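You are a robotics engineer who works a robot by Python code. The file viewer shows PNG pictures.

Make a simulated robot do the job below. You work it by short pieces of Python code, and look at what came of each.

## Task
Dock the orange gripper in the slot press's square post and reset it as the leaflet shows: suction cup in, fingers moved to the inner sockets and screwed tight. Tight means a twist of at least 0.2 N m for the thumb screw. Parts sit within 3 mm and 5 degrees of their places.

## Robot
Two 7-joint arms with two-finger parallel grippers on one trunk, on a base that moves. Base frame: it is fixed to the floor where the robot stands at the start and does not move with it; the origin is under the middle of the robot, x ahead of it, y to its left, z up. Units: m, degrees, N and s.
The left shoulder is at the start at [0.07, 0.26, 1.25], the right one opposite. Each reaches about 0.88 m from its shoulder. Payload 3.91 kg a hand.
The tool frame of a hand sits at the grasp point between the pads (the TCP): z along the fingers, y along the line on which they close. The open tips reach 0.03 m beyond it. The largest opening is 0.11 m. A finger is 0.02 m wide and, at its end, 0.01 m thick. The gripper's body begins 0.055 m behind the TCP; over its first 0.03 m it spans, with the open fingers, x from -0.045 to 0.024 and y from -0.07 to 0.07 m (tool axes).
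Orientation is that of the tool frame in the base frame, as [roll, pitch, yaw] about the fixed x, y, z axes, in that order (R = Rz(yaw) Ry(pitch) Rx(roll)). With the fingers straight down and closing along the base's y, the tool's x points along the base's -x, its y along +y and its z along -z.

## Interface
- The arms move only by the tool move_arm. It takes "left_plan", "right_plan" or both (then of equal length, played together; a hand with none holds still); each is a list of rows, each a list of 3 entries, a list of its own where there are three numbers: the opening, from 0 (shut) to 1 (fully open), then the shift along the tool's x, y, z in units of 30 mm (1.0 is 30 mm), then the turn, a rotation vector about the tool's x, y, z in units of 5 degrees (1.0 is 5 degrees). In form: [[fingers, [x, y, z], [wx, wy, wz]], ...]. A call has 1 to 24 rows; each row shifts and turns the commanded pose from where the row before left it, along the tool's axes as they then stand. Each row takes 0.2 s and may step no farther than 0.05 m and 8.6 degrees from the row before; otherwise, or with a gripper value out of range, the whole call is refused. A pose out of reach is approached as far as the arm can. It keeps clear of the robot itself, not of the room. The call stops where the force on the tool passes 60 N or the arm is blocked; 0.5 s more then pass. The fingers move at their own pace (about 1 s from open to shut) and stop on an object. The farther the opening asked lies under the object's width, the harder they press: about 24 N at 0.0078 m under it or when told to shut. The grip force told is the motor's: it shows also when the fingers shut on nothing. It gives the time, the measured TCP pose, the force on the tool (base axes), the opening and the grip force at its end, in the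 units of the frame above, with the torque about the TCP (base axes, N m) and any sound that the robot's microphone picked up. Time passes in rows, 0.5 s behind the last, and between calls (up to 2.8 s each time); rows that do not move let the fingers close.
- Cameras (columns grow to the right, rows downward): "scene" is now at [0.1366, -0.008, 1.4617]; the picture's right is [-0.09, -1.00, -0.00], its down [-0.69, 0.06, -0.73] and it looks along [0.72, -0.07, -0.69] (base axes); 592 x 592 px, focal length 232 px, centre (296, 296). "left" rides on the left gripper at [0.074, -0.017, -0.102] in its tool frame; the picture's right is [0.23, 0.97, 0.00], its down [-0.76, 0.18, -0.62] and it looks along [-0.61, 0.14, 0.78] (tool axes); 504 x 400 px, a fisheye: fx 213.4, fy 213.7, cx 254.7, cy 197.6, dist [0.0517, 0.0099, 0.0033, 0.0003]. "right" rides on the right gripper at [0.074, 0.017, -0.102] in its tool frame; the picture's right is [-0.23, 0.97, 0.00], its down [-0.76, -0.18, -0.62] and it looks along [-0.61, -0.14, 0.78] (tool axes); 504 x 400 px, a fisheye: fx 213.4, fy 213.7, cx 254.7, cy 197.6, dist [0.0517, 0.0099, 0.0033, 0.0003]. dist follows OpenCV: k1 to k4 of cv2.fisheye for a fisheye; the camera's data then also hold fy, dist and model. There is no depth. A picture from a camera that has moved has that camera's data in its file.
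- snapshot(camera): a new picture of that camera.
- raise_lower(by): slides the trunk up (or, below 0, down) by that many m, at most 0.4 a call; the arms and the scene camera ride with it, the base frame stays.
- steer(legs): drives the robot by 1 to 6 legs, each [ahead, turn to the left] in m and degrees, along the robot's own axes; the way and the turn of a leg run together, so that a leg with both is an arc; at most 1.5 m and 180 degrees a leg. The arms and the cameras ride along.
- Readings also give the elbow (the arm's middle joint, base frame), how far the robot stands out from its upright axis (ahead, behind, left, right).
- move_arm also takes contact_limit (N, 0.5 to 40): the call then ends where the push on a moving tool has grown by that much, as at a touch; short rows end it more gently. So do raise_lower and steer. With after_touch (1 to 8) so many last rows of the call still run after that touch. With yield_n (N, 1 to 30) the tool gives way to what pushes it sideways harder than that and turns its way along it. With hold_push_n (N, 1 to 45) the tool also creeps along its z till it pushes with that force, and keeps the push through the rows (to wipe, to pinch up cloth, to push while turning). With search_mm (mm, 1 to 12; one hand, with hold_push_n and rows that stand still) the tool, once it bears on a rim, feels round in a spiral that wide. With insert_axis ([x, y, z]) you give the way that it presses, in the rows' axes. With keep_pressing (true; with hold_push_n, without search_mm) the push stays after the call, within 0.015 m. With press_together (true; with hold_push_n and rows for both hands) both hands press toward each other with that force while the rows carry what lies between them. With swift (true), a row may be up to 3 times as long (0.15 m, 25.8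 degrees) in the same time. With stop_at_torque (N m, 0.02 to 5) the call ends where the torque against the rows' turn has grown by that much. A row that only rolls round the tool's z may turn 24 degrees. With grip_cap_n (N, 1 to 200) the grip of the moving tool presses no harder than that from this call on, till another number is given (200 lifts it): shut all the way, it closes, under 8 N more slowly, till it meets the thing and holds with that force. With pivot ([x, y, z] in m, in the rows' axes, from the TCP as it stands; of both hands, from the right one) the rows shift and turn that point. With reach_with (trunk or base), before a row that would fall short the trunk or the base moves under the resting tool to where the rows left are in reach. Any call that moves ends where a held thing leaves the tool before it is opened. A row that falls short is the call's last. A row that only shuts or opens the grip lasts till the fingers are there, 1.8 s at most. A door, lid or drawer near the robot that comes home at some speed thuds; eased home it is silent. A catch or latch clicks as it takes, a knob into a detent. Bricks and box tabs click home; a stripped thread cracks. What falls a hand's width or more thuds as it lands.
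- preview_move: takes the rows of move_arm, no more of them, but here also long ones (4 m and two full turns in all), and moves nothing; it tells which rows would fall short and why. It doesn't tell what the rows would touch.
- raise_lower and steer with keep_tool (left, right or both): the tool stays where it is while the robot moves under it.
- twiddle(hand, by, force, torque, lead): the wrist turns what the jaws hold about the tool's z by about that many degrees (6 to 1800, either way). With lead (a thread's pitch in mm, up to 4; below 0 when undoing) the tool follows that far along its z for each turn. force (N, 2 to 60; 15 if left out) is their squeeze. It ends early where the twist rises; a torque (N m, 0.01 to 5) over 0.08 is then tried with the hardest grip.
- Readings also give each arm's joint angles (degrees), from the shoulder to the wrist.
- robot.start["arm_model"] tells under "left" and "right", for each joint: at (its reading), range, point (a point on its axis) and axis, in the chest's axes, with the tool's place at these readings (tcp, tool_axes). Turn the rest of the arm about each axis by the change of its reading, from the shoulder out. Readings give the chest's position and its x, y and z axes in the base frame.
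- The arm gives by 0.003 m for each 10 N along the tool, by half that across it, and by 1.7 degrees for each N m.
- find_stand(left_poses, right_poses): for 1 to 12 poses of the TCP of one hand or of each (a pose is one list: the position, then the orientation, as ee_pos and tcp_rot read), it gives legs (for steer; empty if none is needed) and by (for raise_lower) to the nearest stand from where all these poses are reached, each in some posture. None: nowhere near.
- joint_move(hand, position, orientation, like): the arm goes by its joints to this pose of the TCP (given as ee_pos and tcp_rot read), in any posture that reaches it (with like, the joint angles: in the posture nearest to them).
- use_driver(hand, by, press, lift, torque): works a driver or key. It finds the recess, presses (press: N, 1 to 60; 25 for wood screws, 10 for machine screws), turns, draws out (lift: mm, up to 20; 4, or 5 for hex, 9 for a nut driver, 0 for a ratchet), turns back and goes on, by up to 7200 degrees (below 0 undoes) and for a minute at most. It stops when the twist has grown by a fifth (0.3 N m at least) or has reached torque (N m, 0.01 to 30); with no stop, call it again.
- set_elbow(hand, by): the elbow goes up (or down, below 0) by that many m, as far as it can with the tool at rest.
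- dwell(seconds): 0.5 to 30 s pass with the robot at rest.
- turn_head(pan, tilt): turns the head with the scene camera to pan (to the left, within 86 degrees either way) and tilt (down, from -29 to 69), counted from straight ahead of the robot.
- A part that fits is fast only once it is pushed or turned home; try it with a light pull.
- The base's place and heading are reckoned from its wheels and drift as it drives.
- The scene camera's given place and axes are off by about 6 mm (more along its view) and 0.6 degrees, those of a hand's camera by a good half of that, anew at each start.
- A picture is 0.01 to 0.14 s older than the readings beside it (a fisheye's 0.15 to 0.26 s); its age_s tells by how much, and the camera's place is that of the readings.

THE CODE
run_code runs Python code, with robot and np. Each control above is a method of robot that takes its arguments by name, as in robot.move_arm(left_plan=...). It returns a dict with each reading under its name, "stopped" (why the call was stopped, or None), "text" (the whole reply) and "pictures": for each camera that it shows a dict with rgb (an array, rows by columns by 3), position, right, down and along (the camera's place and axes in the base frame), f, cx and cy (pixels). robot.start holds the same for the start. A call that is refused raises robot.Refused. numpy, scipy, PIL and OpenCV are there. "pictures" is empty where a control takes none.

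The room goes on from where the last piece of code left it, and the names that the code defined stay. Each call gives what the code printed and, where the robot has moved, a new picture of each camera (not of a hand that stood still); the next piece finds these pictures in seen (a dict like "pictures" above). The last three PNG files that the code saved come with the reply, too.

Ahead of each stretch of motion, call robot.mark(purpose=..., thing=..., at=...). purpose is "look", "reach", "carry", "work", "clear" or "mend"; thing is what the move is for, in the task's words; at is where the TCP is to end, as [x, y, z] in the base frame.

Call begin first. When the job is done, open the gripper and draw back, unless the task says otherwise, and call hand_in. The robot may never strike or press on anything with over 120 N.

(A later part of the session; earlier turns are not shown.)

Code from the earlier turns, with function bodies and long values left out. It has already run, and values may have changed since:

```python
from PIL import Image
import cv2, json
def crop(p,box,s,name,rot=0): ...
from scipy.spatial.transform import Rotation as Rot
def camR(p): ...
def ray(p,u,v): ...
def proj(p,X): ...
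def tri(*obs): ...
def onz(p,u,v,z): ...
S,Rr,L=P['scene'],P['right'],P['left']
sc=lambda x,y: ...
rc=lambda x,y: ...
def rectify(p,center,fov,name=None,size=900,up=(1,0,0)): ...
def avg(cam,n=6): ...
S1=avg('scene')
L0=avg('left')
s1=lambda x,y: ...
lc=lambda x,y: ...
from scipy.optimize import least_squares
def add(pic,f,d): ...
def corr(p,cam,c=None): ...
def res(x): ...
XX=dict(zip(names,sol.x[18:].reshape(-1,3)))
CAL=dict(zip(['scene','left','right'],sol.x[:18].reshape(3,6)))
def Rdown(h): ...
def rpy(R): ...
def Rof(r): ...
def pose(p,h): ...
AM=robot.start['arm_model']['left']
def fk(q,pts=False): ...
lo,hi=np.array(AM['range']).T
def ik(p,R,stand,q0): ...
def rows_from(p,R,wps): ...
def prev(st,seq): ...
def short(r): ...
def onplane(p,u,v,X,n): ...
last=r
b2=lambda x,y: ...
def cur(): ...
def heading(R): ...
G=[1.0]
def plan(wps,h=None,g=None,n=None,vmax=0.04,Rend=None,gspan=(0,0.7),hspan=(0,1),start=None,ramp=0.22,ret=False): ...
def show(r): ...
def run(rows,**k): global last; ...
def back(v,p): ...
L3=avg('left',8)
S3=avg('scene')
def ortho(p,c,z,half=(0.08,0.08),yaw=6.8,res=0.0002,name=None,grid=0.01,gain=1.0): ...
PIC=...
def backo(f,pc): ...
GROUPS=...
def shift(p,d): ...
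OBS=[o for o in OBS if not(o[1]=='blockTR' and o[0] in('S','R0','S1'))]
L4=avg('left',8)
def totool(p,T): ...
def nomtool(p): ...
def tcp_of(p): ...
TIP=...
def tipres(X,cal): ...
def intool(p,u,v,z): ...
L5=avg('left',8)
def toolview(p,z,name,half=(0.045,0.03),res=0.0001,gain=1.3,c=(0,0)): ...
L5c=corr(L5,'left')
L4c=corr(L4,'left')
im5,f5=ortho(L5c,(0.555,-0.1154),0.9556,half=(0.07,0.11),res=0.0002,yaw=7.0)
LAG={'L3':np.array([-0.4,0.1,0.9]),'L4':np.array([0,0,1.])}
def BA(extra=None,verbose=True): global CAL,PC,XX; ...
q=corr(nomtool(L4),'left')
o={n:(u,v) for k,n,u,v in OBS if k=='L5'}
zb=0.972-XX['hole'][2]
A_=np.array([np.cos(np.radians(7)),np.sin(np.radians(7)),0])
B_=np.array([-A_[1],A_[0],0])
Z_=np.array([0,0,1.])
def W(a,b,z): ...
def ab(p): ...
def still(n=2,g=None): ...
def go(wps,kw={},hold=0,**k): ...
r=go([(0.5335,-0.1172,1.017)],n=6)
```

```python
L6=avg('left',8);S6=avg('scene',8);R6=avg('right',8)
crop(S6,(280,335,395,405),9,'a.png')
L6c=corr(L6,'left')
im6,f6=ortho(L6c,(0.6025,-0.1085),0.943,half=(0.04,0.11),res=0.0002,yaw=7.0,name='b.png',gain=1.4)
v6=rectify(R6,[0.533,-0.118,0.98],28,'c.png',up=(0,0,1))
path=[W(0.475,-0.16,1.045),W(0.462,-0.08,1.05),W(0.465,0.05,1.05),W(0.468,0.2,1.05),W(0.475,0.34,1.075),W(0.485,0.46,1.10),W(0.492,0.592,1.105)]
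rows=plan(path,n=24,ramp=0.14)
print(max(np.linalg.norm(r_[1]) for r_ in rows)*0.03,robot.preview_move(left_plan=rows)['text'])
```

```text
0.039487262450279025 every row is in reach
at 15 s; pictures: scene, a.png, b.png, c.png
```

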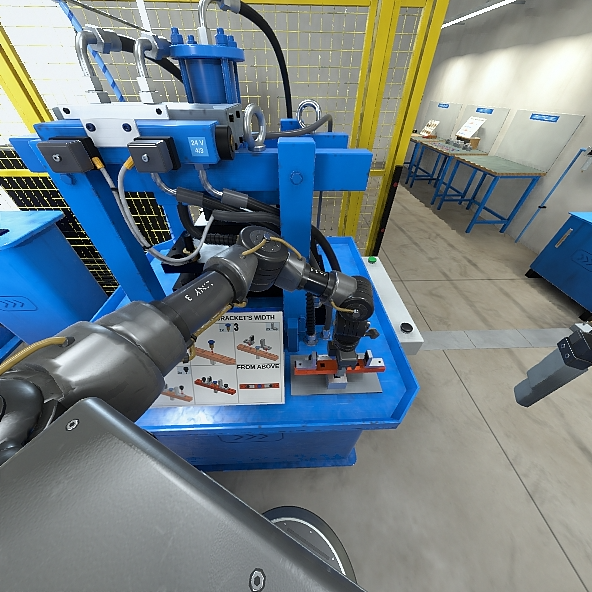

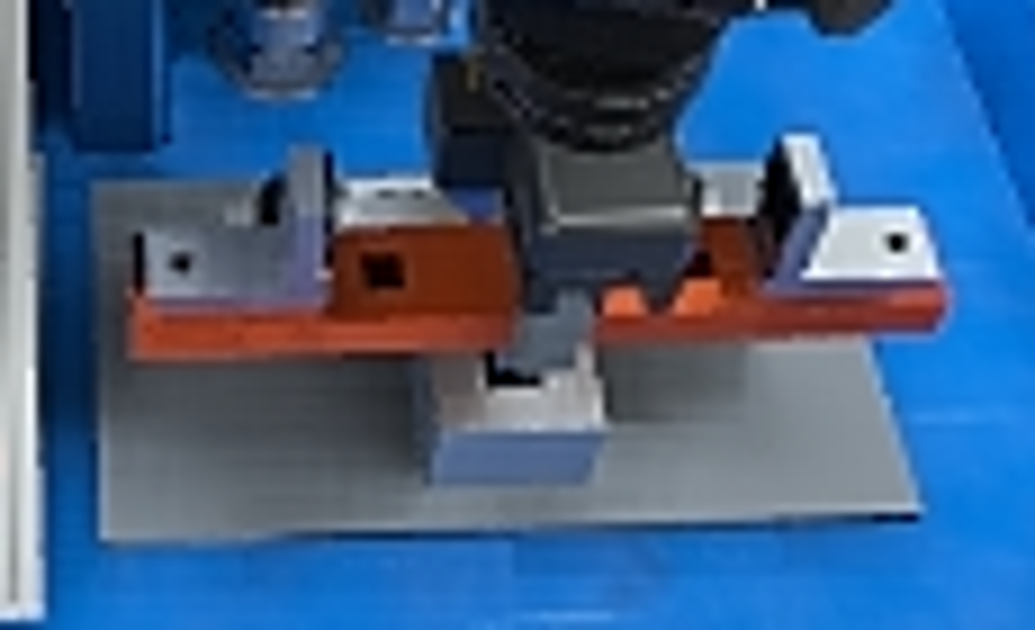

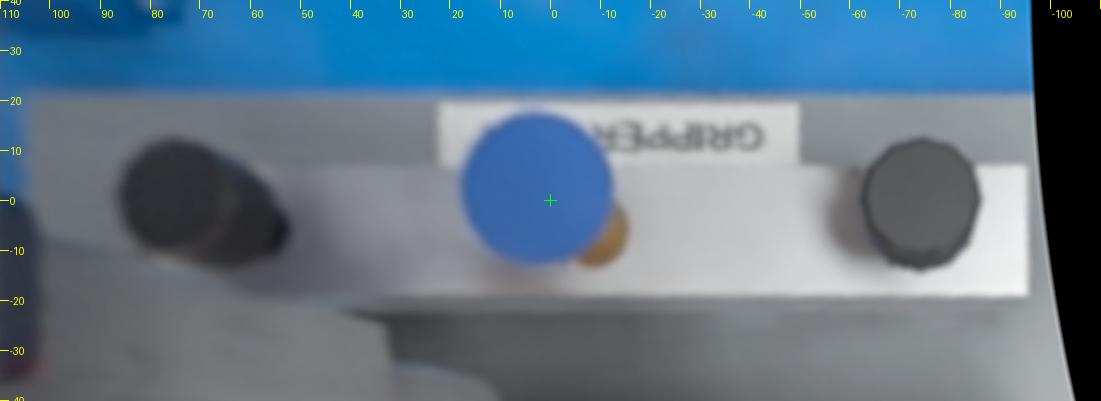

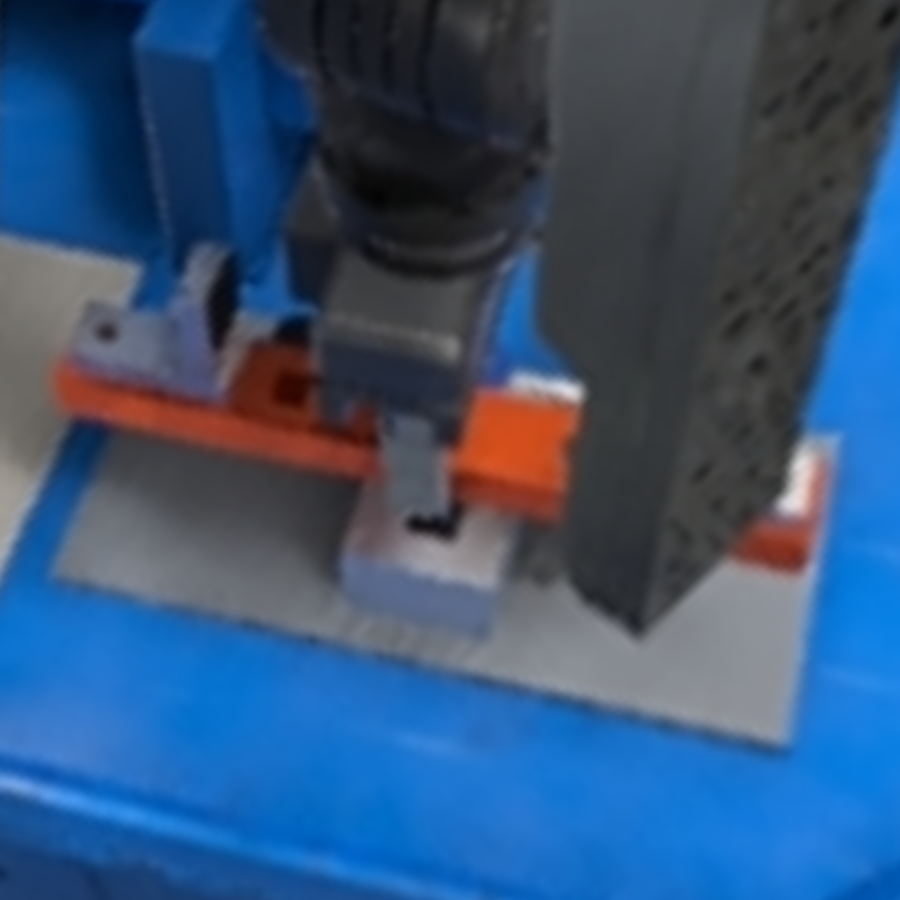

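```python
robot.mark(purpose="carry",thing="orange gripper",at=[0.450,0.651,1.046])
r=go(path,n=22,ramp=0.15,hold=2)
L7=avg('left',8);T7=cur();L7c=corr(L7,'left')
im7,f7=ortho(L7c,(0.450,0.651),1.012,half=(0.06,0.08),res=0.00015,yaw=7.0,name='a.png',gain=1.4)
```

```text
stopped: stopped in row 8 (left hand): the arm was blocked (forearm on something outside); the commanded pose is now the measured one
t: 16.8 | left_ee_pos: [0.4611, 0.0435, 1.0498] | left_tcp_rot: [-179.6, -0.1, -83.8] | left_wrist_force: [-0.7, -0.5, -7.5] | left_ft_torque: [0.0, 0.0, 0.0] | left_width: 0.0358 | left_gripper_force: 23.9 | left_joint angles: [90.2, 31.0, -115.2, 122.1, -68.3, -13.4, -63.2] | left_elbow: [0.5401, 0.2472, 1.4075] | left joints allow a turn about the tool's z of: [110.0, -230.0] | the left forearm leant on something, up to 35 N | robot x, y, heading: [0.0011, 0.0017, -21.8] | chest position: [0.0002, -0.0028, 1.4202] | stops so far: 1 | stopped in row 8 (left hand): the arm was blocked (forearm on something outside); the commanded pose is now the measured one
at 17 s; pictures: scene, left, a.png
```

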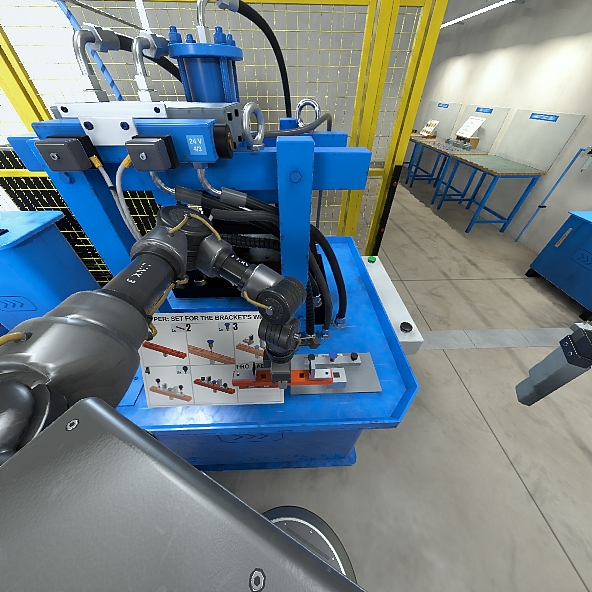

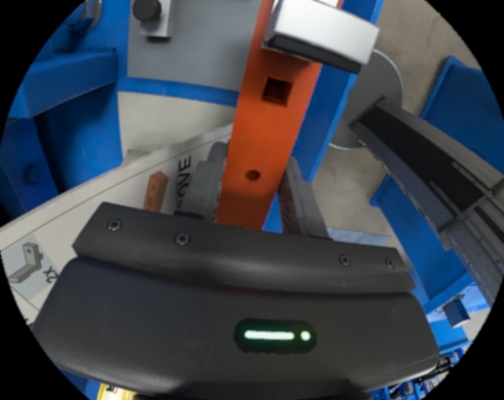

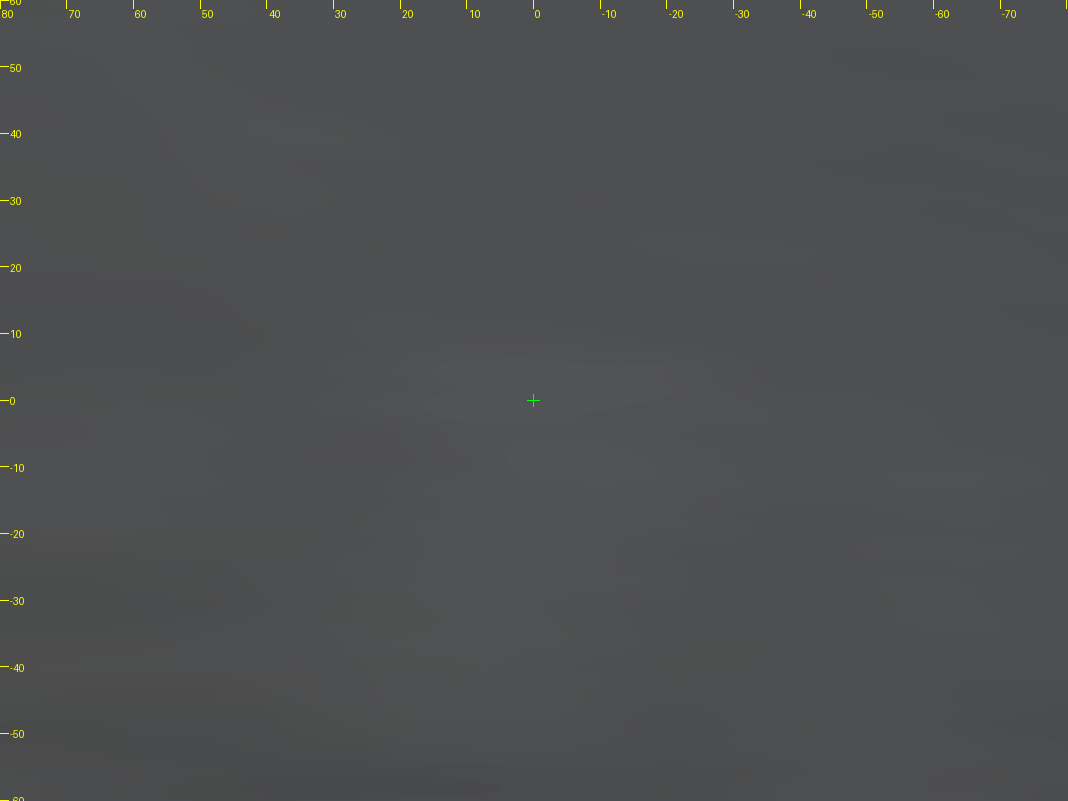

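```python
S7=avg('scene',6)
crop(S3,(100,130,300,290),5.5,'a.png')
crop(S1,(220,110,340,210),8,'b.png')
crop(S7,(100,130,300,290),5.5,'c.png')
q=last['left_joint angles'];CA=np.array(last['chest axes']).T;cp=np.array(last['chest position'])
pts=fk(q,True)@CA.T+cp;print(pts.round(3),last['chest axes'],last['stands out'])
```

```text
[[0.135 0.145 1.421]
 [0.162 0.213 1.421]
 [0.274 0.23  1.421]
 [0.54  0.245 1.409]
 [0.475 0.039 1.317]
 [0.459 0.045 1.242]
 [0.459 0.045 1.187]] [[0.9277, -0.3734, -0.0011], [0.3734, 0.9277, 0.0015], [0.0004, -0.0018, 1.0]] [0.485, 0.284, 0.505, 0.504]
at 17 s; pictures: a.png, b.png, c.png
```

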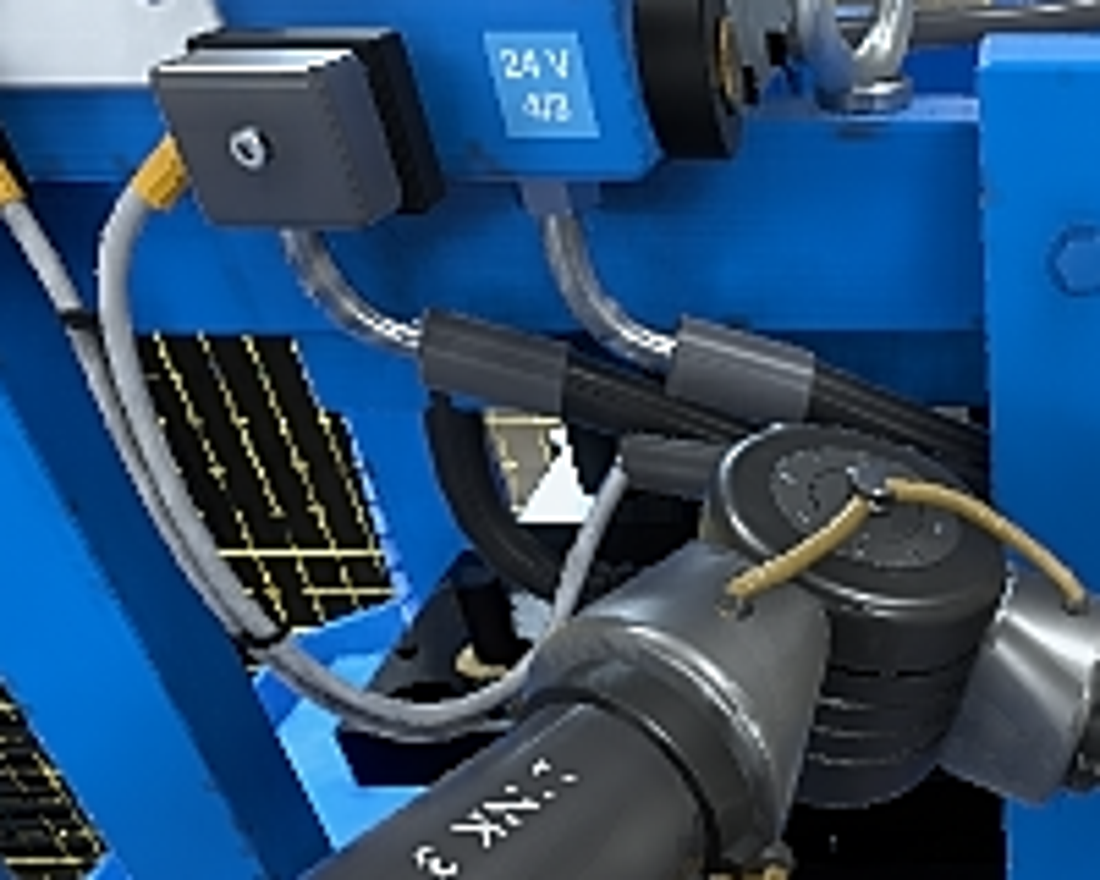

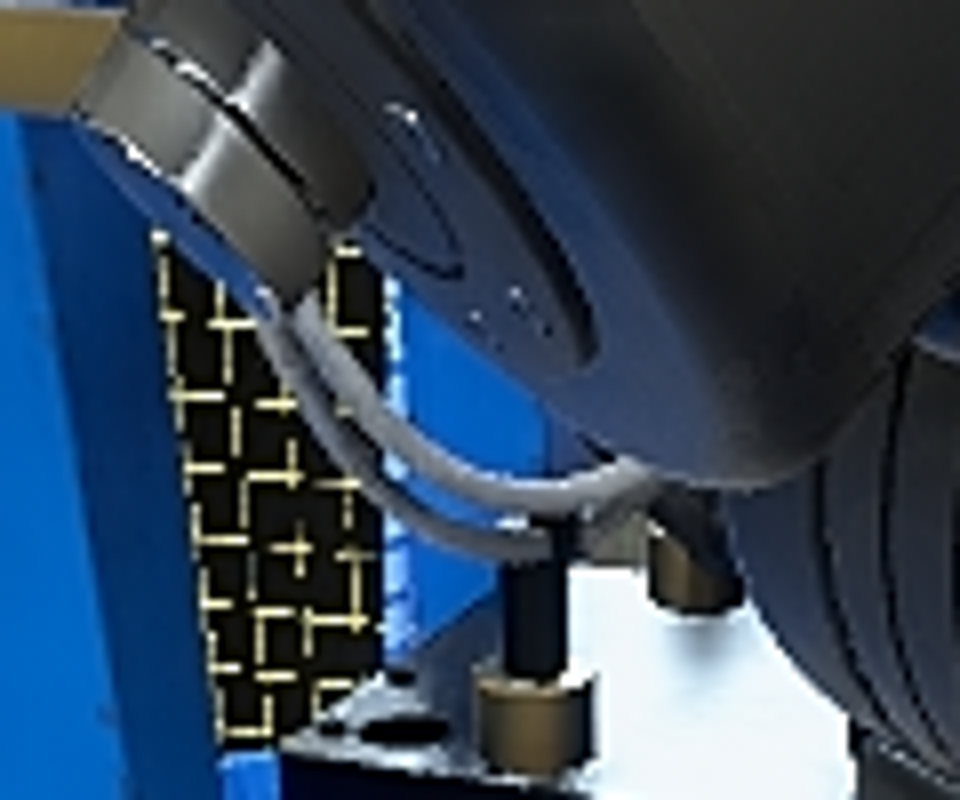

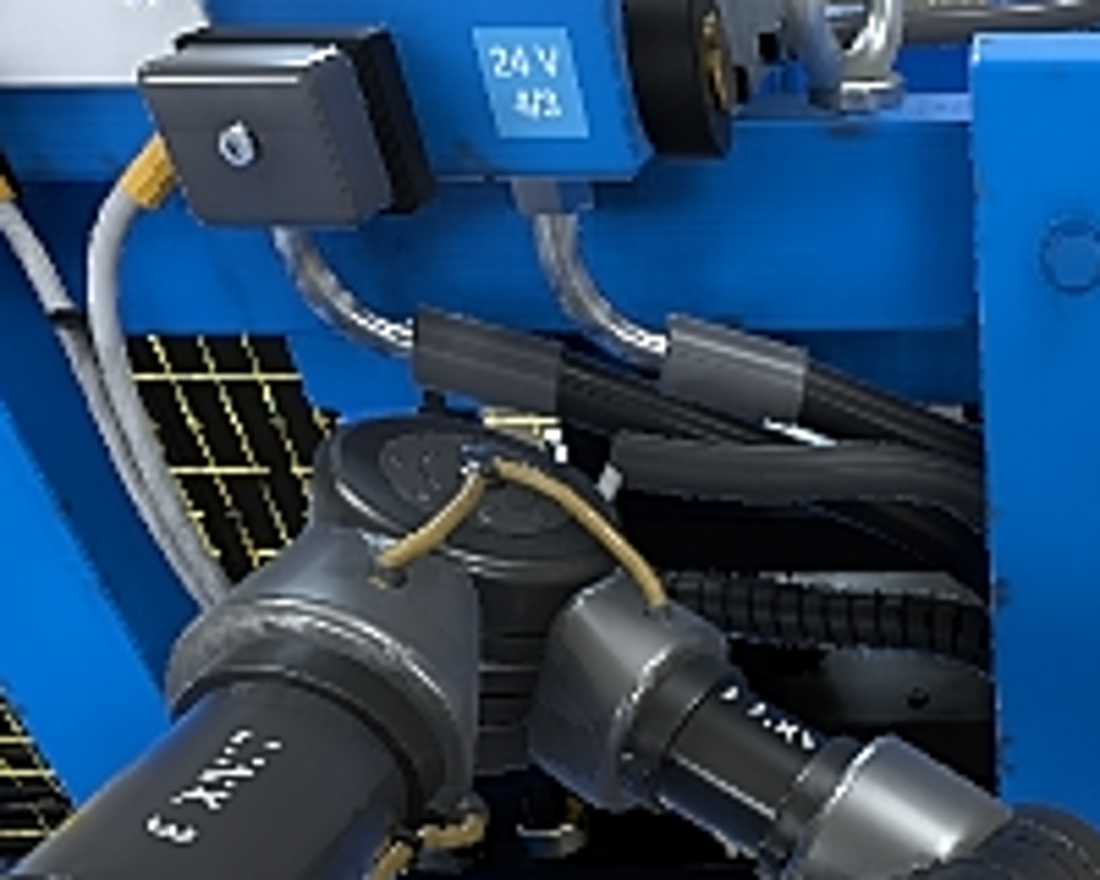

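```python
S3c=PC['S3'];S1c=PC['S1'];Sc=PC['S'];S7c=corr(S7,'scene')
c3=lambda x,y:(S3c,100+x/5.5-.5,130+y/5.5-.5);c1=lambda x,y:(S1c,220+x/8-.5,110+y/8-.5)
print('tie',tri(c3(262,637),c1(562,525)))
cur3=np.array([(135,380),(160,470),(200,550),(262,630),(330,690),(420,715),(490,695),(545,640),(590,540),(620,470)])
cur1=np.array([(310,310),(350,380),(420,455),(500,495),(570,495),(630,470)])
d3=np.array([np.interp(np.linspace(0,9,200),range(10),cur3[:,i]) for i in(0,1)]).T
for u in cur1:
    rs=[tri(c3(*v),c1(*u)) for v in d3];i=np.argmin([r_[1][0] for r_ in rs]);print(u,d3[i].round(),rs[i])
print('S7 cam',S7['position'],S7['along'],S3['position'],S3['along'])
# elbow axis
def axes(q):
    R=np.eye(3);out=[]
    for i in range(7):
        a=np.array(AM['axis'][i]);a/=np.linalg.norm(a);out.append(R@a);R=R@Rot.from_rotvec(a*np.radians(q[i]-AM['at'][i])).as_matrix()
    return np.array(out)
print('elbow axis',CA@axes(q)[3])
crop(S,(80,0,200,70),8,'a.png')
print(tri((Sc,176,20),c3(865,95)))
```

```text
tie (array([0.5032, 0.2675, 1.3806]), [0.0414, 0.0414])
[310 310] [304. 667.] (array([0.5191, 0.3046, 1.3839]), [0.0001, 0.0001])
[350 380] [340. 693.] (array([0.5234, 0.2984, 1.3705]), [0.0, 0.0])
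[420 455] [393. 708.] (array([0.5414, 0.2928, 1.3528]), [0.0003, 0.0003])
[500 495] [450. 706.] (array([0.5613, 0.2829, 1.3411]), [0.0002, 0.0002])
[570 495] [493. 692.] (array([0.5773, 0.2721, 1.3389]), [0.0001, 0.0001])
[630 470] [528. 657.] (array([0.6068, 0.2697, 1.3386]), [0.0002, 0.0002])
S7 cam [ 0.1348 -0.0136  1.6333] [ 0.7396  0.0671 -0.6697] [ 0.1343 -0.0109  1.6341] [ 0.7398  0.0664 -0.6695]
elbow axis [-0.06444879  0.42068894 -0.90491533]
(array([0.7619, 0.1322, 1.5278]), [0.0009, 0.0009])
at 17 s; pictures: a.png
```

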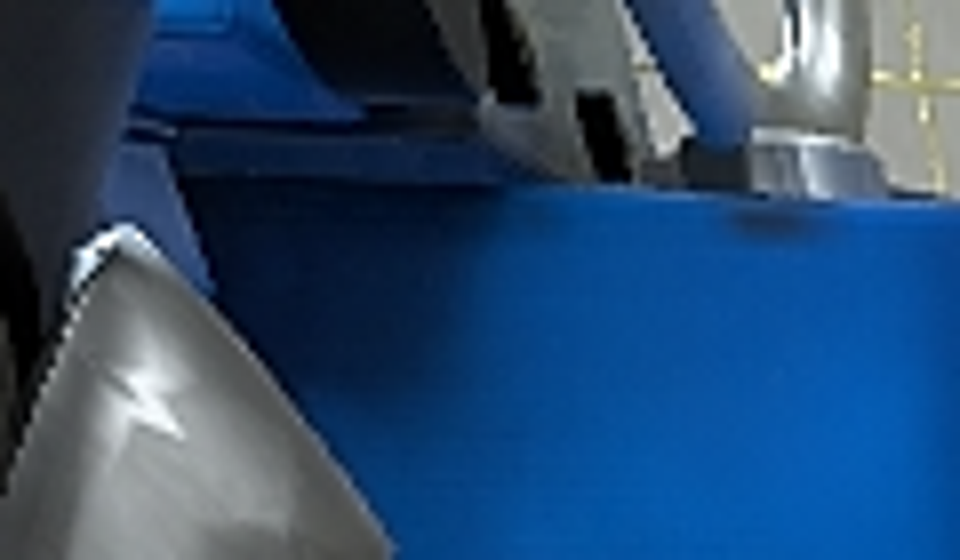

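```python
AX=[np.array(a)/np.linalg.norm(a) for a in AM['axis']];PT=[np.array(a) for a in AM['point']]
def rodr(a,t):
    K=np.array([[0,-a[2],a[1]],[a[2],0,-a[0]],[-a[1],a[0],0]]);return np.eye(3)+np.sin(t)*K+(1-np.cos(t))*K@K
CB=Rot.from_euler('z',-21.9,degrees=True).as_matrix();CP=np.array([0.0005,0,1.42])
def fkj(q):
    R=CB.copy();t=CP.copy();ps=[];as_=[]
    for i in range(7):
        ps.append(R@PT[i]+t);as_.append(R@AX[i]);Ri=rodr(AX[i],np.radians(q[i]-AM['at'][i]));t=t+R@(PT[i]-Ri@PT[i]);R=R@Ri
    p=R@np.array(AM['tcp'])+t;ps=np.array(ps);as_=np.array(as_)
    return p,R@np.array(AM['tool_axes']).T,np.vstack([np.cross(as_,p-ps).T,as_.T]),ps,as_
def sim(q,w,sub=6,null=None):
    q=np.array(q,float);out=[]
    for g,p2,R2 in w:
        for k in range(sub):
            p,R,J,ps,_=fkj(q);e=np.r_[p2-p,Rot.from_matrix(R2@R.T).as_rotvec()]/(sub-k)
            Jp=np.linalg.pinv(J);dq=Jp@e
            if null: dq+=(np.eye(7)-Jp@J)@null(q)/sub
            q+=np.degrees(dq)
        out.append(q.copy())
    return np.array(out)
def simplan(q,wps,null=None,**k):
    p,R=fkj(q)[:2];U,_,Vt=np.linalg.svd(R);return sim(q,plan(wps,start=(p,U@Vt),ret=True,**k)[1],null=null)
qa=[116.1,5.7,-96.8,139.7,-67.3,13.7,-134.8];qb=[90.8,9.1,-110.9,85.8,-69.5,2.3,-74.1];qc=[81.4,6.4,-115.6,75.0,-62.1,-2.0,-80.9];qd=[86.0,7.6,-114.2,80.3,-64.8,-0.2,-77.5];qe=[90.2,31.0,-115.2,122.1,-68.3,-13.4,-63.2]
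print(simplan(qa,[(0.45,-0.10,1.16),(0.527,-0.116,1.065)],h=-83)[-1].round(1),qb)
print(simplan(qb,[fkj(qc)[0]],h=-83)[-1].round(1),qc)
print(simplan(qc,[fkj(qd)[0]],h=-83)[-1].round(1),qd)
print(simplan(qd,path[:2]+[fkj(qe)[0]],h=-83)[-1].round(1),qe)
```

```text
[  91.2    9.  -111.9   86.4  -68.4    2.5  -73.5] [90.8, 9.1, -110.9, 85.8, -69.5, 2.3, -74.1]
[  81.5    6.2 -115.9   74.7  -62.    -1.3  -81. ] [81.4, 6.4, -115.6, 75.0, -62.1, -2.0, -80.9]
[  85.6    7.6 -113.4   79.7  -65.7   -0.2  -78.1] [86.0, 7.6, -114.2, 80.3, -64.8, -0.2, -77.5]
[  89.8   31.2 -114.5  121.7  -68.8  -12.8  -62.9] [90.2, 31.0, -115.2, 122.1, -68.3, -13.4, -63.2]
at 17 s; pictures: none, as the robot has not moved
```

```python
def onx(c,x): return onplane(*c,(x,0,0),np.array([1.,0,0]))
CAB=np.array([onx(c3(*u),x) for u,x in [((160,180),.53),((115,250),.52),((135,380),.515),((160,470),.51),((200,550),.51),((262,630),.515),((0,190),.52),((80,320),.515),((250,225),.52),((360,225),.52)]]+[(0.519,0.305,1.384),(0.523,0.298,1.37),(0.541,0.293,1.353),(0.561,0.283,1.341),(0.577,0.272,1.339),(0.607,0.27,1.339)]+[onx((S3c,55,170),0.51),onx((S3c,85,170),0.51)])
print(CAB.round(3))
def clear(q):
    p,R,J,ps,as_=fkj(q)
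    def seg(a,b):
        t=np.clip((CAB-a)@(b-a)/((b-a)@(b-a)),0,1);return np.linalg.norm(CAB-a-t[:,None]*(b-a),axis=1).min()
    return min(seg(ps[1],ps[3])-0.07,seg(ps[3]-0.045*as_[3],ps[3]+0.045*as_[3])-0.05,seg(ps[3],ps[4])-0.06)
def elbow_to(q,z):
    q=np.array(q,float);p0_,R0_=fkj(q)[:2]
    for i in range(2000):
        p,R,J,ps,_=fkj(q)
        if abs(ps[3][2]-z)<0.002: break
        n=np.linalg.svd(J)[2][-1];s=np.sign((fkj(q+n*0.1)[3][3][2]-ps[3][2])*(z-ps[3][2]))
        q+=s*n*0.5+np.degrees(np.linalg.pinv(J)@np.r_[p0_-p,Rot.from_matrix(R0_@R.T).as_rotvec()])
    return q
def rep(name,Q):
    E=np.array([fkj(q)[3][3] for q in Q])
    print(f'  {name:8s} clr {min(clear(q) for q in Q):.3f} margins',np.minimum(Q-lo,hi-Q).min(0).round(0),'maxstep',np.abs(np.diff(Q,axis=0)).max().round(0),'end',Q[-1].round(0),E[-1].round(2));return Q[-1]
qf=simplan(qe,[W(0.462,-0.075,1.05)],h=-83)[-1];print(qf.round(0),fkj(qf)[3][3],clear(qe),clear(qf))
for ez in (1.30,1.26,1.22):
    q=elbow_to(qf,ez);print(ez,q.round(0),fkj(q)[3][3].round(3),'swing clr',min(clear(elbow_to(qf,z)) for z in np.linspace(1.39,ez,6)))
    q=rep('carry',simplan(q,path[2:],h=-83))
    q=rep('dock',simplan(q,[W(0.526,0.592,1.046)],h=-83))
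    q=rep('farfing',simplan(q,[W(0.526,0.68,1.12)],h=-83))
    q=rep('back',simplan(q,path[::-1][1:-1]+[W(0.585,-0.255,1.03)],h=-83))
    q=rep('screw',simplan(q,[W(0.585,-0.255,0.96)],h=-83))
    q=rep('carry',simplan(q,[W(0.585,-0.255,1.03)]+path[1:],h=-83))
```

```text
[[0.53  0.289 1.541]
 [0.52  0.305 1.524]
 [0.515 0.314 1.488]
 [0.51  0.316 1.462]
 [0.51  0.315 1.434]
 [0.515 0.311 1.401]
 [0.52  0.332 1.539]
 [0.515 0.322 1.506]
 [0.52  0.26  1.532]
 [0.52  0.226 1.533]
 [0.519 0.305 1.384]
 [0.523 0.298 1.37 ]
 [0.541 0.293 1.353]
 [0.561 0.283 1.341]
 [0.577 0.272 1.339]
 [0.607 0.27  1.339]
 [0.51  0.404 1.531]
 [0.51  0.352 1.533]]
[  90.   22. -113.  112.  -69.   -9.  -62.] [0.5405297  0.18515966 1.40545581] -0.019545718367026805 0.03214871289951976
1.3 [ 70.  24. -82. 110. -96. -17. -66.] [0.523 0.207 1.302] swing clr 0.010966541021251358
  carry    clr -0.028 margins [100.  35.  59.  10. -12.  96.   3.] maxstep 9.0 end [  52.  112.  -88.   90.  -57.   13. -169.] [0.22 0.58 1.49]
  dock     clr 0.226 margins [117.  38.  53.  57.  29. 101.   3.] maxstep 4.0 end [  52.  102.  -94.   79.  -50.   14. -169.] [0.27 0.58 1.45]
  farfing  clr 0.220 margins [111.  43.  54.  56.  21.  89. -17.] maxstep 8.0 end [  45.  103.  -82.   58.  -63.   26. -189.] [0.27 0.58 1.46]
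  back     clr -0.023 margins [ 91.  12.  50.  10. -11.  90. -16.] maxstep 15.0 end [  79.  -11.  -97.   22.  -78.    0. -118.] [ 0.46 -0.01  1.35]
  screw    clr 0.231 margins [93.  5.  8. 12. 10. 81. 53.] maxstep 20.0 end [  74.  -18. -139.   17.  -57.   34.  -99.] [ 0.42 -0.03  1.3 ]
  carry    clr -0.022 margins [  92.  -23.   11. -110.  -23.   82. -105.] maxstep 27.0 end [  66.   58.  -88.  -54.  -98.   21. -265.] [0.47 0.42 1.33]
1.26 [  62.   22.  -70.  108. -107.  -21.  -66.] [0.507 0.202 1.262] swing clr 0.010952735015451479
  carry    clr 0.008 margins [100.  34.  65.  10. -23.  94.   9.] maxstep 9.0 end [  34.  113.  -82.   91.  -44.   18. -163.] [0.24 0.57 1.52]
  dock     clr 0.205 margins [99. 37. 64. 55. 41. 98.  8.] maxstep 4.0 end [  33.  102.  -83.   81.  -42.   17. -164.] [0.28 0.57 1.47]
  farfing  clr 0.200 margins [92. 42. 65. 61. 35. 82. -7.] maxstep 6.0 end [  26.  105.  -76.   63.  -49.   33. -179.] [0.28 0.57 1.49]
  back     clr 0.009 margins [ 93.  10.  63.  10. -23.  83.  -6.] maxstep 16.0 end [  77.  -13.  -84.   14.  -80.  -12. -127.] [ 0.45 -0.02  1.34]
  screw    clr 0.234 margins [93.  5.  8.  7.  8. 81. 47.] maxstep 28.0 end [  74.  -18. -139.   17.  -57.   34.  -99.] [ 0.42 -0.03  1.3 ]
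  carry    clr -0.019 margins [  93.  -23.   11. -110.  -24.   82. -105.] maxstep 27.0 end [  65.   58.  -88.  -54.  -98.   22. -265.] [0.47 0.42 1.32]
1.22 [  55.   18.  -57.  107. -119.  -26.  -66.] [0.485 0.188 1.221] swing clr 0.012930955961844043
  carry    clr 0.023 margins [ 74.  31.  71.  10. -36.  89.  17.] maxstep 15.0 end [  12.  115.  -76.   93.  -27.   21. -155.] [0.28 0.55 1.55]
  dock     clr 0.174 margins [75. 35. 72. 54. 53. 94. 15.] maxstep 5.0 end [   9.  104.  -70.   82.  -31.   20. -157.] [0.3  0.56 1.48]
  farfing  clr 0.171 margins [73. 39. 74. 64. 54. 76.  7.] maxstep 6.0 end [   7.  108.  -73.   67.  -29.   39. -165.] [0.3  0.56 1.51]
  back     clr 0.023 margins [ 73.  12.  73.  10. -37.  77.   8.] maxstep 19.0 end [  75.  -11.  -65.   12.  -80.  -30. -134.] [ 0.45 -0.01  1.34]
  screw    clr 0.220 margins [96.  9. 89. -0. 11. 63.  9.] maxstep 13.0 end [  67.  -13.  -39.    3.  -57.  -52. -163.] [ 0.45 -0.01  1.3 ]
  carry    clr 0.024 margins [ 80.   9.  70.  -0. -34.  64.  11.] maxstep 27.0 end [  16.  114.  -77.   93.  -30.   21. -157.] [0.27 0.56 1.54]
at 17 s; pictures: none, as the robot has not moved
```

```python
R7=avg('right',4)
ims=[]
for p in (corr(L3,'left'),corr(L7,'left'),corr(L0,'left'),corr(R7,'right')):
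    im,f=ortho(p,(0,0),0.0,half=(1.5,1.5),res=0.005,yaw=0);im=im.copy()
    for k in range(0,601,100): cv2.line(im,(k,0),(k,600),(255,255,0),1);cv2.line(im,(0,k),(600,k),(255,255,0),1)
    cv2.circle(im,(300,300),57,(255,0,0),1);ims.append(im)
Image.fromarray(np.vstack([np.hstack(ims[:2]),np.hstack(ims[2:])])).save('a.png')
crop(L7,(330,0,504,400),3,'b.png')
```

```text
at 17 s; pictures: a.png, b.png
```

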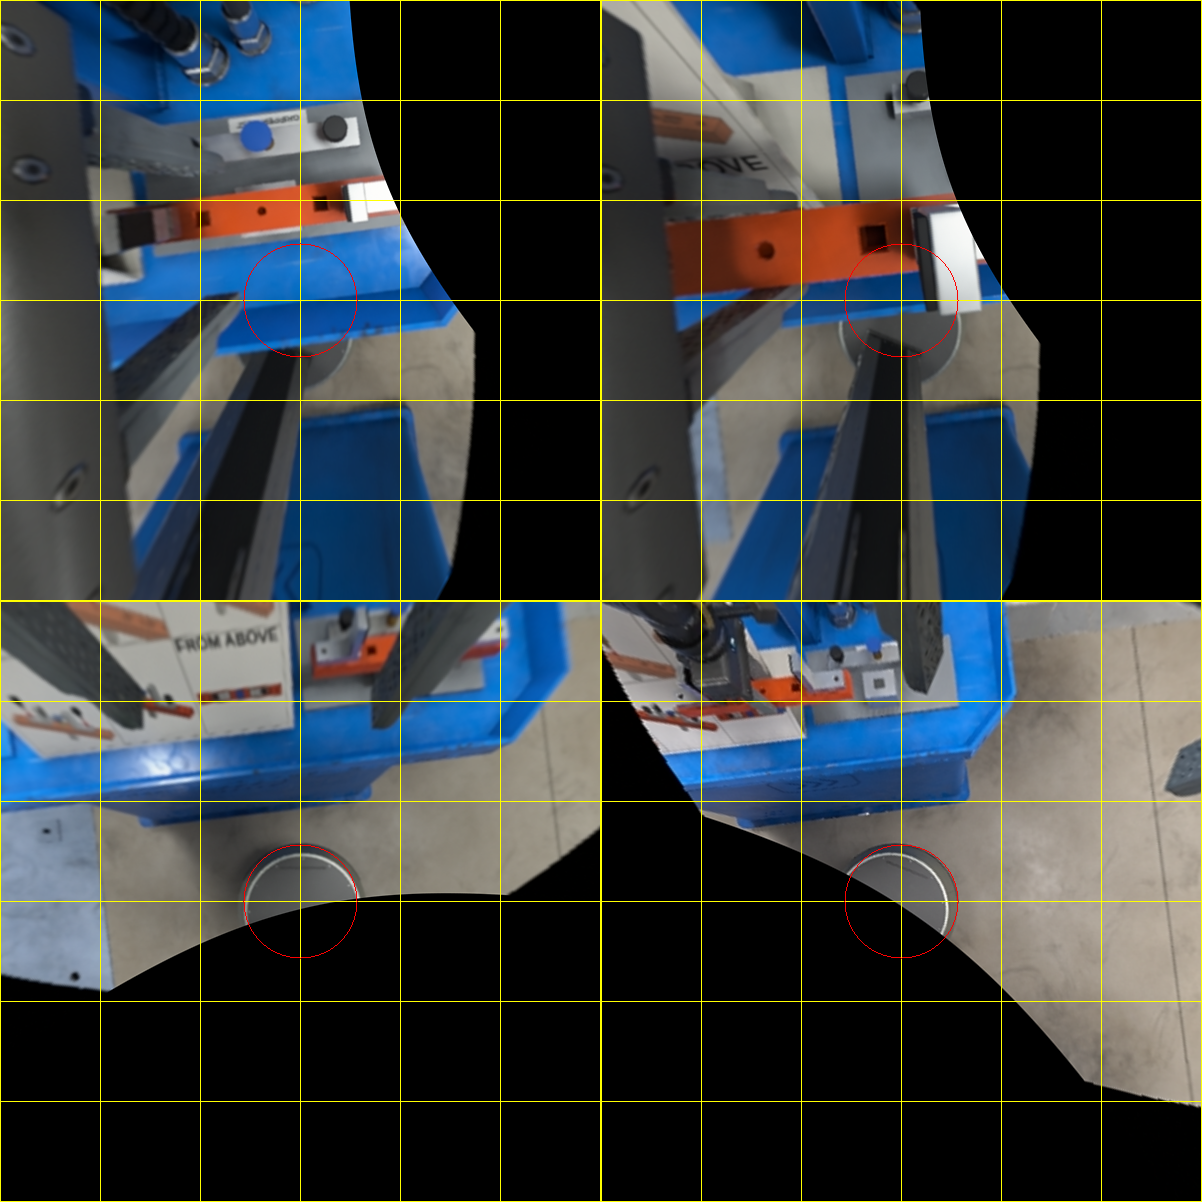

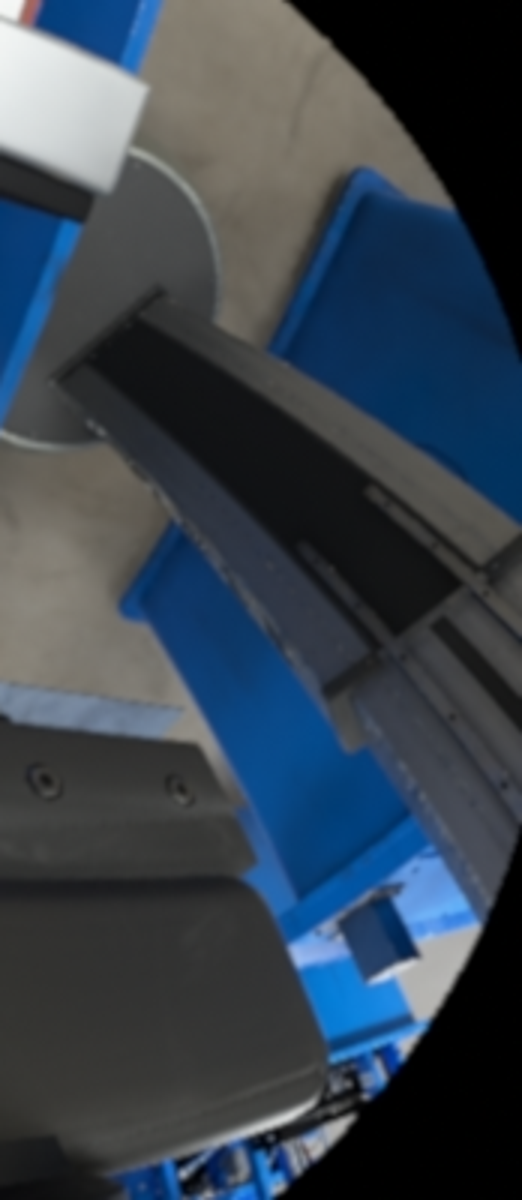

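```python
L7c=corr(L7,'left');o,d=ray(L7c,450,305);print(d)
_=rectify(L7c,o+d,55,'a.png',up=(0,0,1))
L3c=corr(L3,'left');o3,d3=ray(L3c,440,300)
_=rectify(L3c,o3+d3,70,'b.png',up=(0,0,1))
for z in(0.9,1.0): print(onz(L7c,452,305,z),onz(L7c,461,323,z))
crop(S1,(90,90,330,300),4.5,'c.png')
```

```text
[-0.90942187  0.37374415 -0.1823929 ]
[-0.78902648  0.49077879  0.9       ] [-1.71754605  0.86331585  0.9       ]
[-0.27882734  0.28517019  1.        ] [-0.83551779  0.50852339  1.        ]
at 17 s; pictures: a.png, b.png, c.png
```

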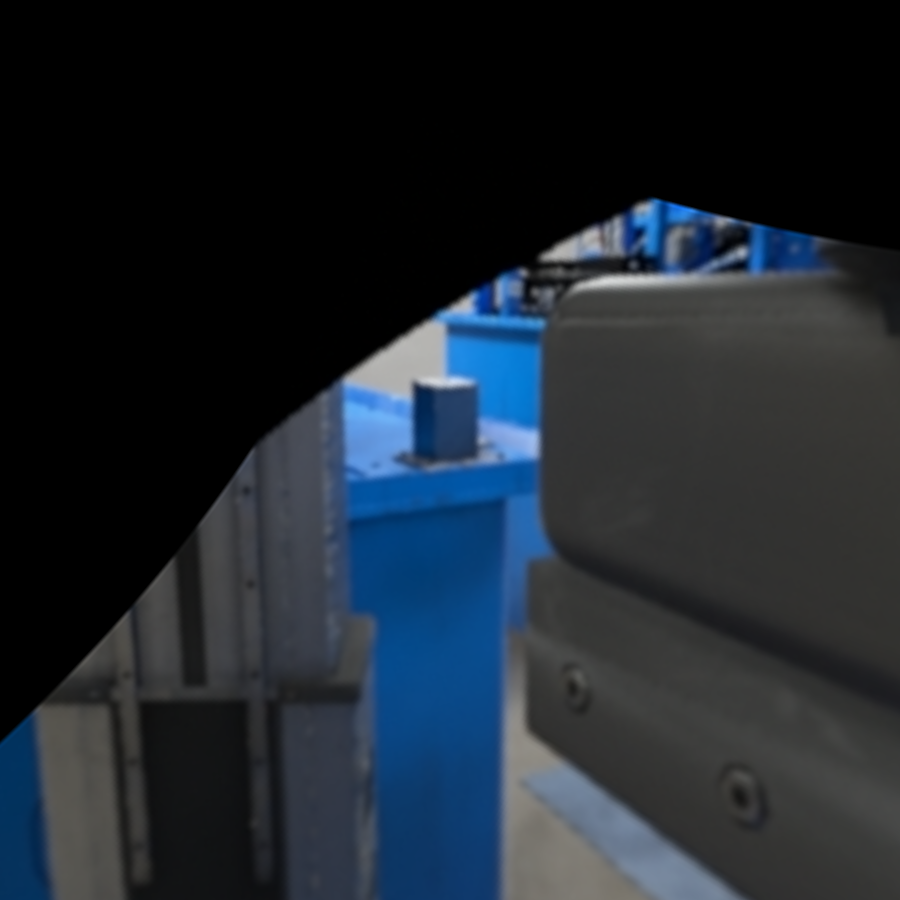

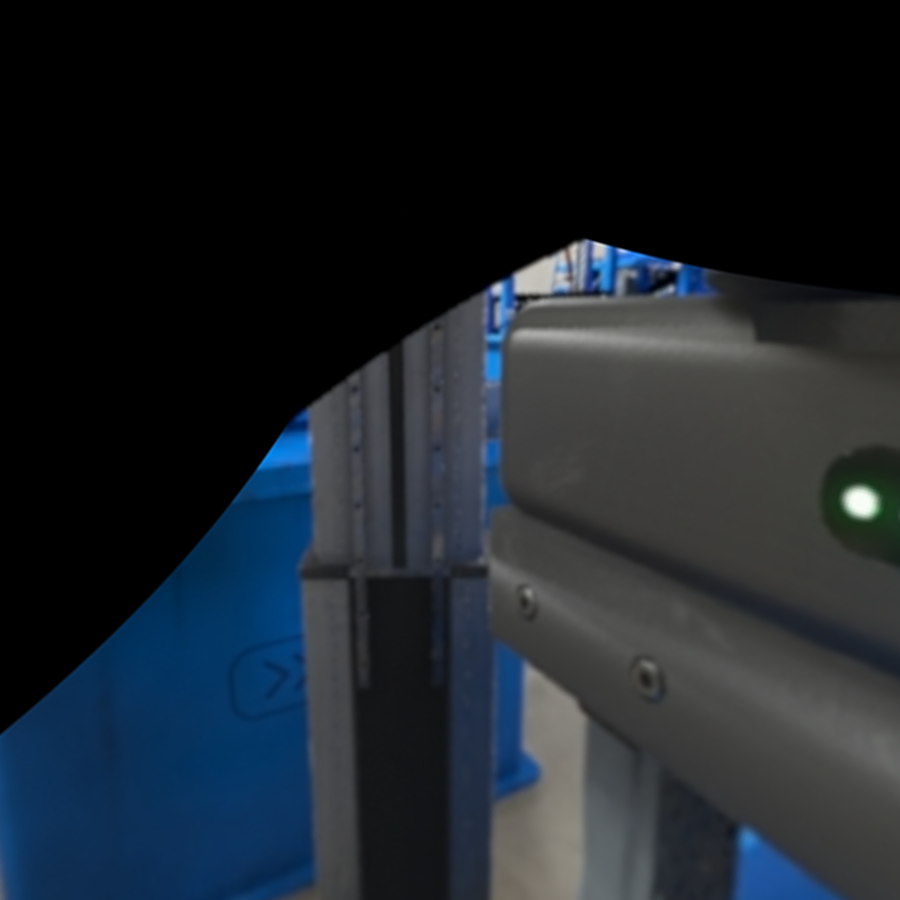

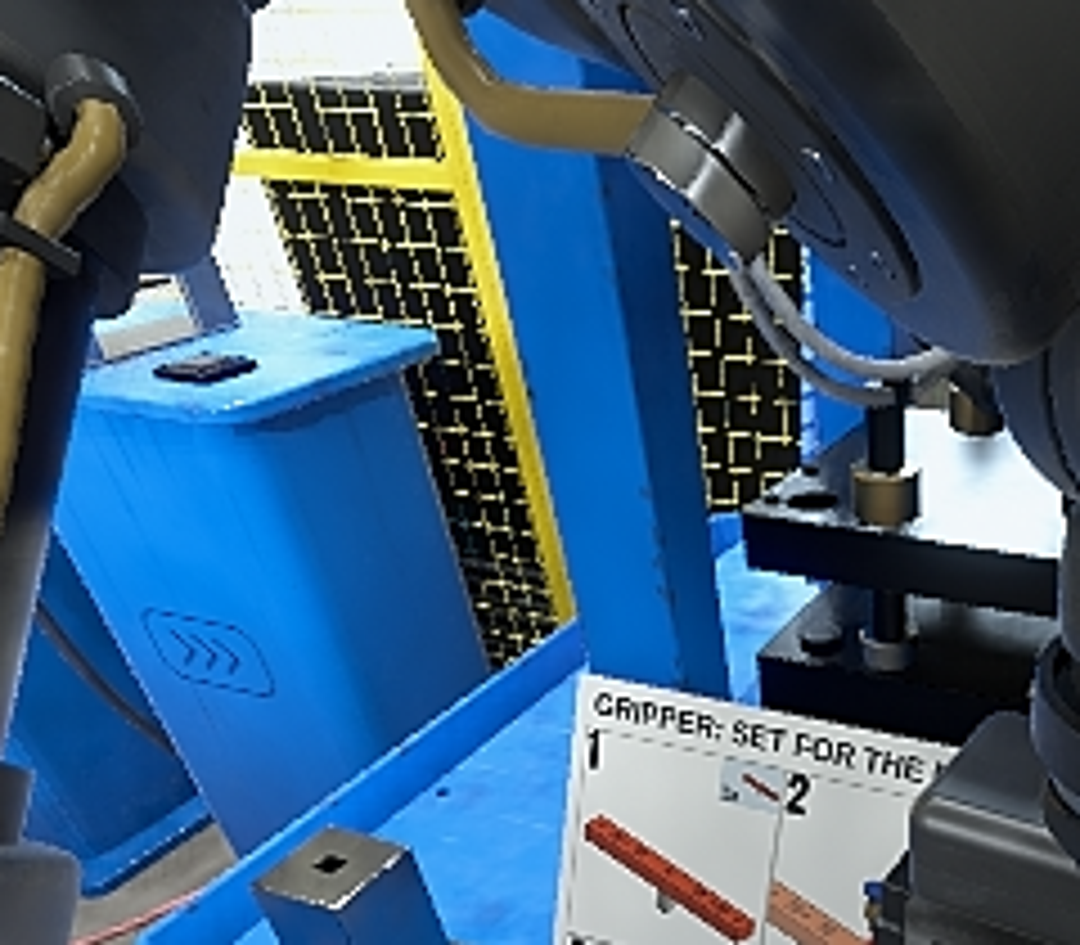

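```python
def setstand(x,y,h,z):
    global CB,CP
    CB=Rot.from_euler('z',h,degrees=True).as_matrix();CP=np.array([x,y,z])
def line(a,b,n=8): return list(np.linspace(a,b,n))
OBST=np.array(list(CAB)+line((0.57,0.12,1.52),(0.55,0.47,1.52))+line((0.57,0.12,1.6),(0.55,0.47,1.6))+line((0.52,0.22,1.57),(0.5,0.41,1.57))+line((0.59,0.27,1.47),(0.66,0.08,1.38))+line((0.61,0.27,1.34),(0.64,0.22,1.40),3)+line((0.64,0.22,1.40),(0.69,0.08,1.38),4)
  +line((0.685,0.075,0.9),(0.685,0.075,1.52),16)+line((0.695,-0.01,0.9),(0.695,-0.01,1.52),16)+line((0.64,0.47,0.9),(0.64,0.47,1.52),16)+line((0.63,0.56,0.9),(0.63,0.56,1.52),16)+line(W(0.62,-0.01,1.142),W(0.62,0.43,1.142),12))
def segd(a,b):
    t=np.clip((OBST-a)@(b-a)/((b-a)@(b-a)),0,1);return np.linalg.norm(OBST-a-t[:,None]*(b-a),axis=1).min()
def clear(q):
    p,R,J,ps,as_=fkj(q)
    return min(segd(ps[1],ps[3])-0.07,segd(ps[3]-0.045*as_[3],ps[3]+0.045*as_[3])-0.05,segd(ps[3],ps[4])-0.06,segd(ps[4],p-0.08*R[:,2])-0.065)
def track(q,pts,h=None,n=12):
    p,R=fkj(q)[:2];U,_,Vt=np.linalg.svd(R);R=U@Vt
    return sim(q,plan(pts,start=(p,R),ret=True,h=h,n=n)[1],sub=2)
def marg(Q):
    m=np.minimum(Q-lo,hi-Q).min(0);m[3]=min((hi[3]-Q[:,3]).min(),(Q[:,3].min()-25)/1.5);return m
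TA=[(0.611,-0.182),(0.594,-0.035)];TB=[W(0.526,0.68,0)[:2],W(0.526,0.505,0)[:2]]
out=[]
for z in (1.27,1.34,1.41):
  for rp in [(0.42,0.10),(0.42,0.2)]:
    setstand(0,0,0,z)
    q=track(np.array(qe),[(rp[0],rp[1],1.12)],h=-60)[-1]
    for j5 in (-72,-60,-48):
        qq=q.copy()
        for it in range(30):
            if abs(qq[4]-j5)<1.2: break
            qq=elbow_to(qq,fkj(qq)[3][3][2]+np.sign(j5-qq[4])*max(0.003,min(0.015,abs(j5-qq[4])*0.0012)))
        for c in [(-0.03,0.12),(-0.08,0.15),(-0.04,0.16),(-0.06,0.11)]:
            def best(hs,T,zs):
                b=[]
                for h in hs:
                    setstand(*c,h,z);Q=np.vstack([track(qq,[(*t,zs[0]),(*t,zs[1])],n=8) for t in T])
                    b.append((min(marg(Q)[:6].min(),400*min(clear(x) for x in Q)),h,marg(Q)[:6].round(0),round(min(clear(x) for x in Q),3)))
                return max(b,key=lambda t:t[0])
            a=best((-50,-58,-66,-74),TA,(1.05,0.96));b=best((-8,0,8,16),TB,(1.14,1.06))
            cl=[]
            for h in np.linspace(a[1],b[1],15): setstand(*c,h,z);cl.append(clear(qq))
            out.append((min(a[0],b[0],400*min(cl)),z,rp,j5,c,a[1:],b[1:],round(min(cl),3)))
out.sort(key=lambda t:-t[0])
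for o_ in out[:14]: print(round(o_[0],1),*o_[1:])
```

```text
4.6 1.27 (0.42, 0.1) -72 (-0.08, 0.15) (-50, array([52., 32.,  9.,  5.,  6., 74.]), np.float64(0.03)) (16, array([50., 40., 11., 13.,  5., 75.]), np.float64(0.055)) 0.021
3.7 1.27 (0.42, 0.1) -72 (-0.06, 0.11) (-50, array([52., 41., 19., 22.,  5., 87.]), np.float64(0.014)) (16, array([50., 41.,  9., 11.,  4., 75.]), np.float64(0.055)) 0.013
2.2 1.34 (0.42, 0.1) -72 (-0.08, 0.15) (-58, array([60., 41., 19., 15.,  8., 90.]), np.float64(0.006)) (16, array([59., 39., 16., 13.,  9., 83.]), np.float64(0.055)) 0.005
1.5 1.34 (0.42, 0.1) -60 (-0.08, 0.15) (-58, array([51., 38.,  6., 18., 19., 84.]), np.float64(0.004)) (8, array([49., 38.,  4., 22., 18., 84.]), np.float64(0.055)) 0.024
0.8 1.27 (0.42, 0.1) -60 (-0.08, 0.15) (-58, array([41., 39.,  4., 21., 14., 79.]), np.float64(0.024)) (8, array([40., 39.,  1., 22., 13., 77.]), np.float64(0.055)) 0.035
-0.6 1.34 (0.42, 0.1) -60 (-0.06, 0.11) (-50, array([53., 37.,  8., 20., 21., 86.]), np.float64(-0.002)) (8, array([47., 38.,  3., 22., 17., 84.]), np.float64(0.055)) 0.014
-0.7 1.34 (0.42, 0.1) -72 (-0.06, 0.11) (-50, array([61., 40., 20., 17.,  9., 92.]), np.float64(-0.002)) (16, array([58., 40., 14., 11.,  8., 82.]), np.float64(0.055)) -0.001
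-0.9 1.27 (0.42, 0.1) -60 (-0.06, 0.11) (-50, array([43., 39.,  7., 22., 17., 81.]), np.float64(0.018)) (8, array([39., 39., -1., 22., 12., 78.]), np.float64(0.055)) 0.028
-2.0 1.41 (0.42, 0.1) -72 (-0.08, 0.15) (-58, array([69., 40., 17.,  5., 11., 86.]), np.float64(-0.005)) (8, array([65., 39., 22., 21., 11., 95.]), np.float64(0.055)) -0.004
-2.1 1.27 (0.42, 0.2) -60 (-0.08, 0.15) (-58, array([39., 49.,  4., 16., 16., 79.]), np.float64(0.023)) (8, array([38., 52., -2., 17., 14., 75.]), np.float64(0.055)) -0.004
-2.3 1.27 (0.42, 0.1) -60 (-0.04, 0.16) (-50, array([45., 34.,  6., 18., 19., 75.]), np.float64(0.007)) (8, array([38., 39.,  4., 22., 11., 84.]), np.float64(0.055)) -0.006
-2.8 1.27 (0.42, 0.1) -60 (-0.03, 0.12) (-50, array([44., 39., 10., 22., 18., 84.]), np.float64(-0.007)) (8, array([37., 39.,  2., 22., 10., 83.]), np.float64(0.055)) -0.003
-4.1 1.27 (0.42, 0.2) -60 (-0.06, 0.11) (-50, array([40., 43.,  7., 17., 18., 81.]), np.float64(0.017)) (8, array([37., 52., -4., 17., 13., 74.]), np.float64(0.055)) -0.01
-4.4 1.41 (0.42, 0.1) -72 (-0.06, 0.11) (-50, array([70., 38., 19.,  8., 11., 91.]), np.float64(-0.011)) (8, array([65., 40., 21., 19., 11., 94.]), np.float64(0.055)) -0.011
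at 17 s; pictures: none, as the robot has not moved
```

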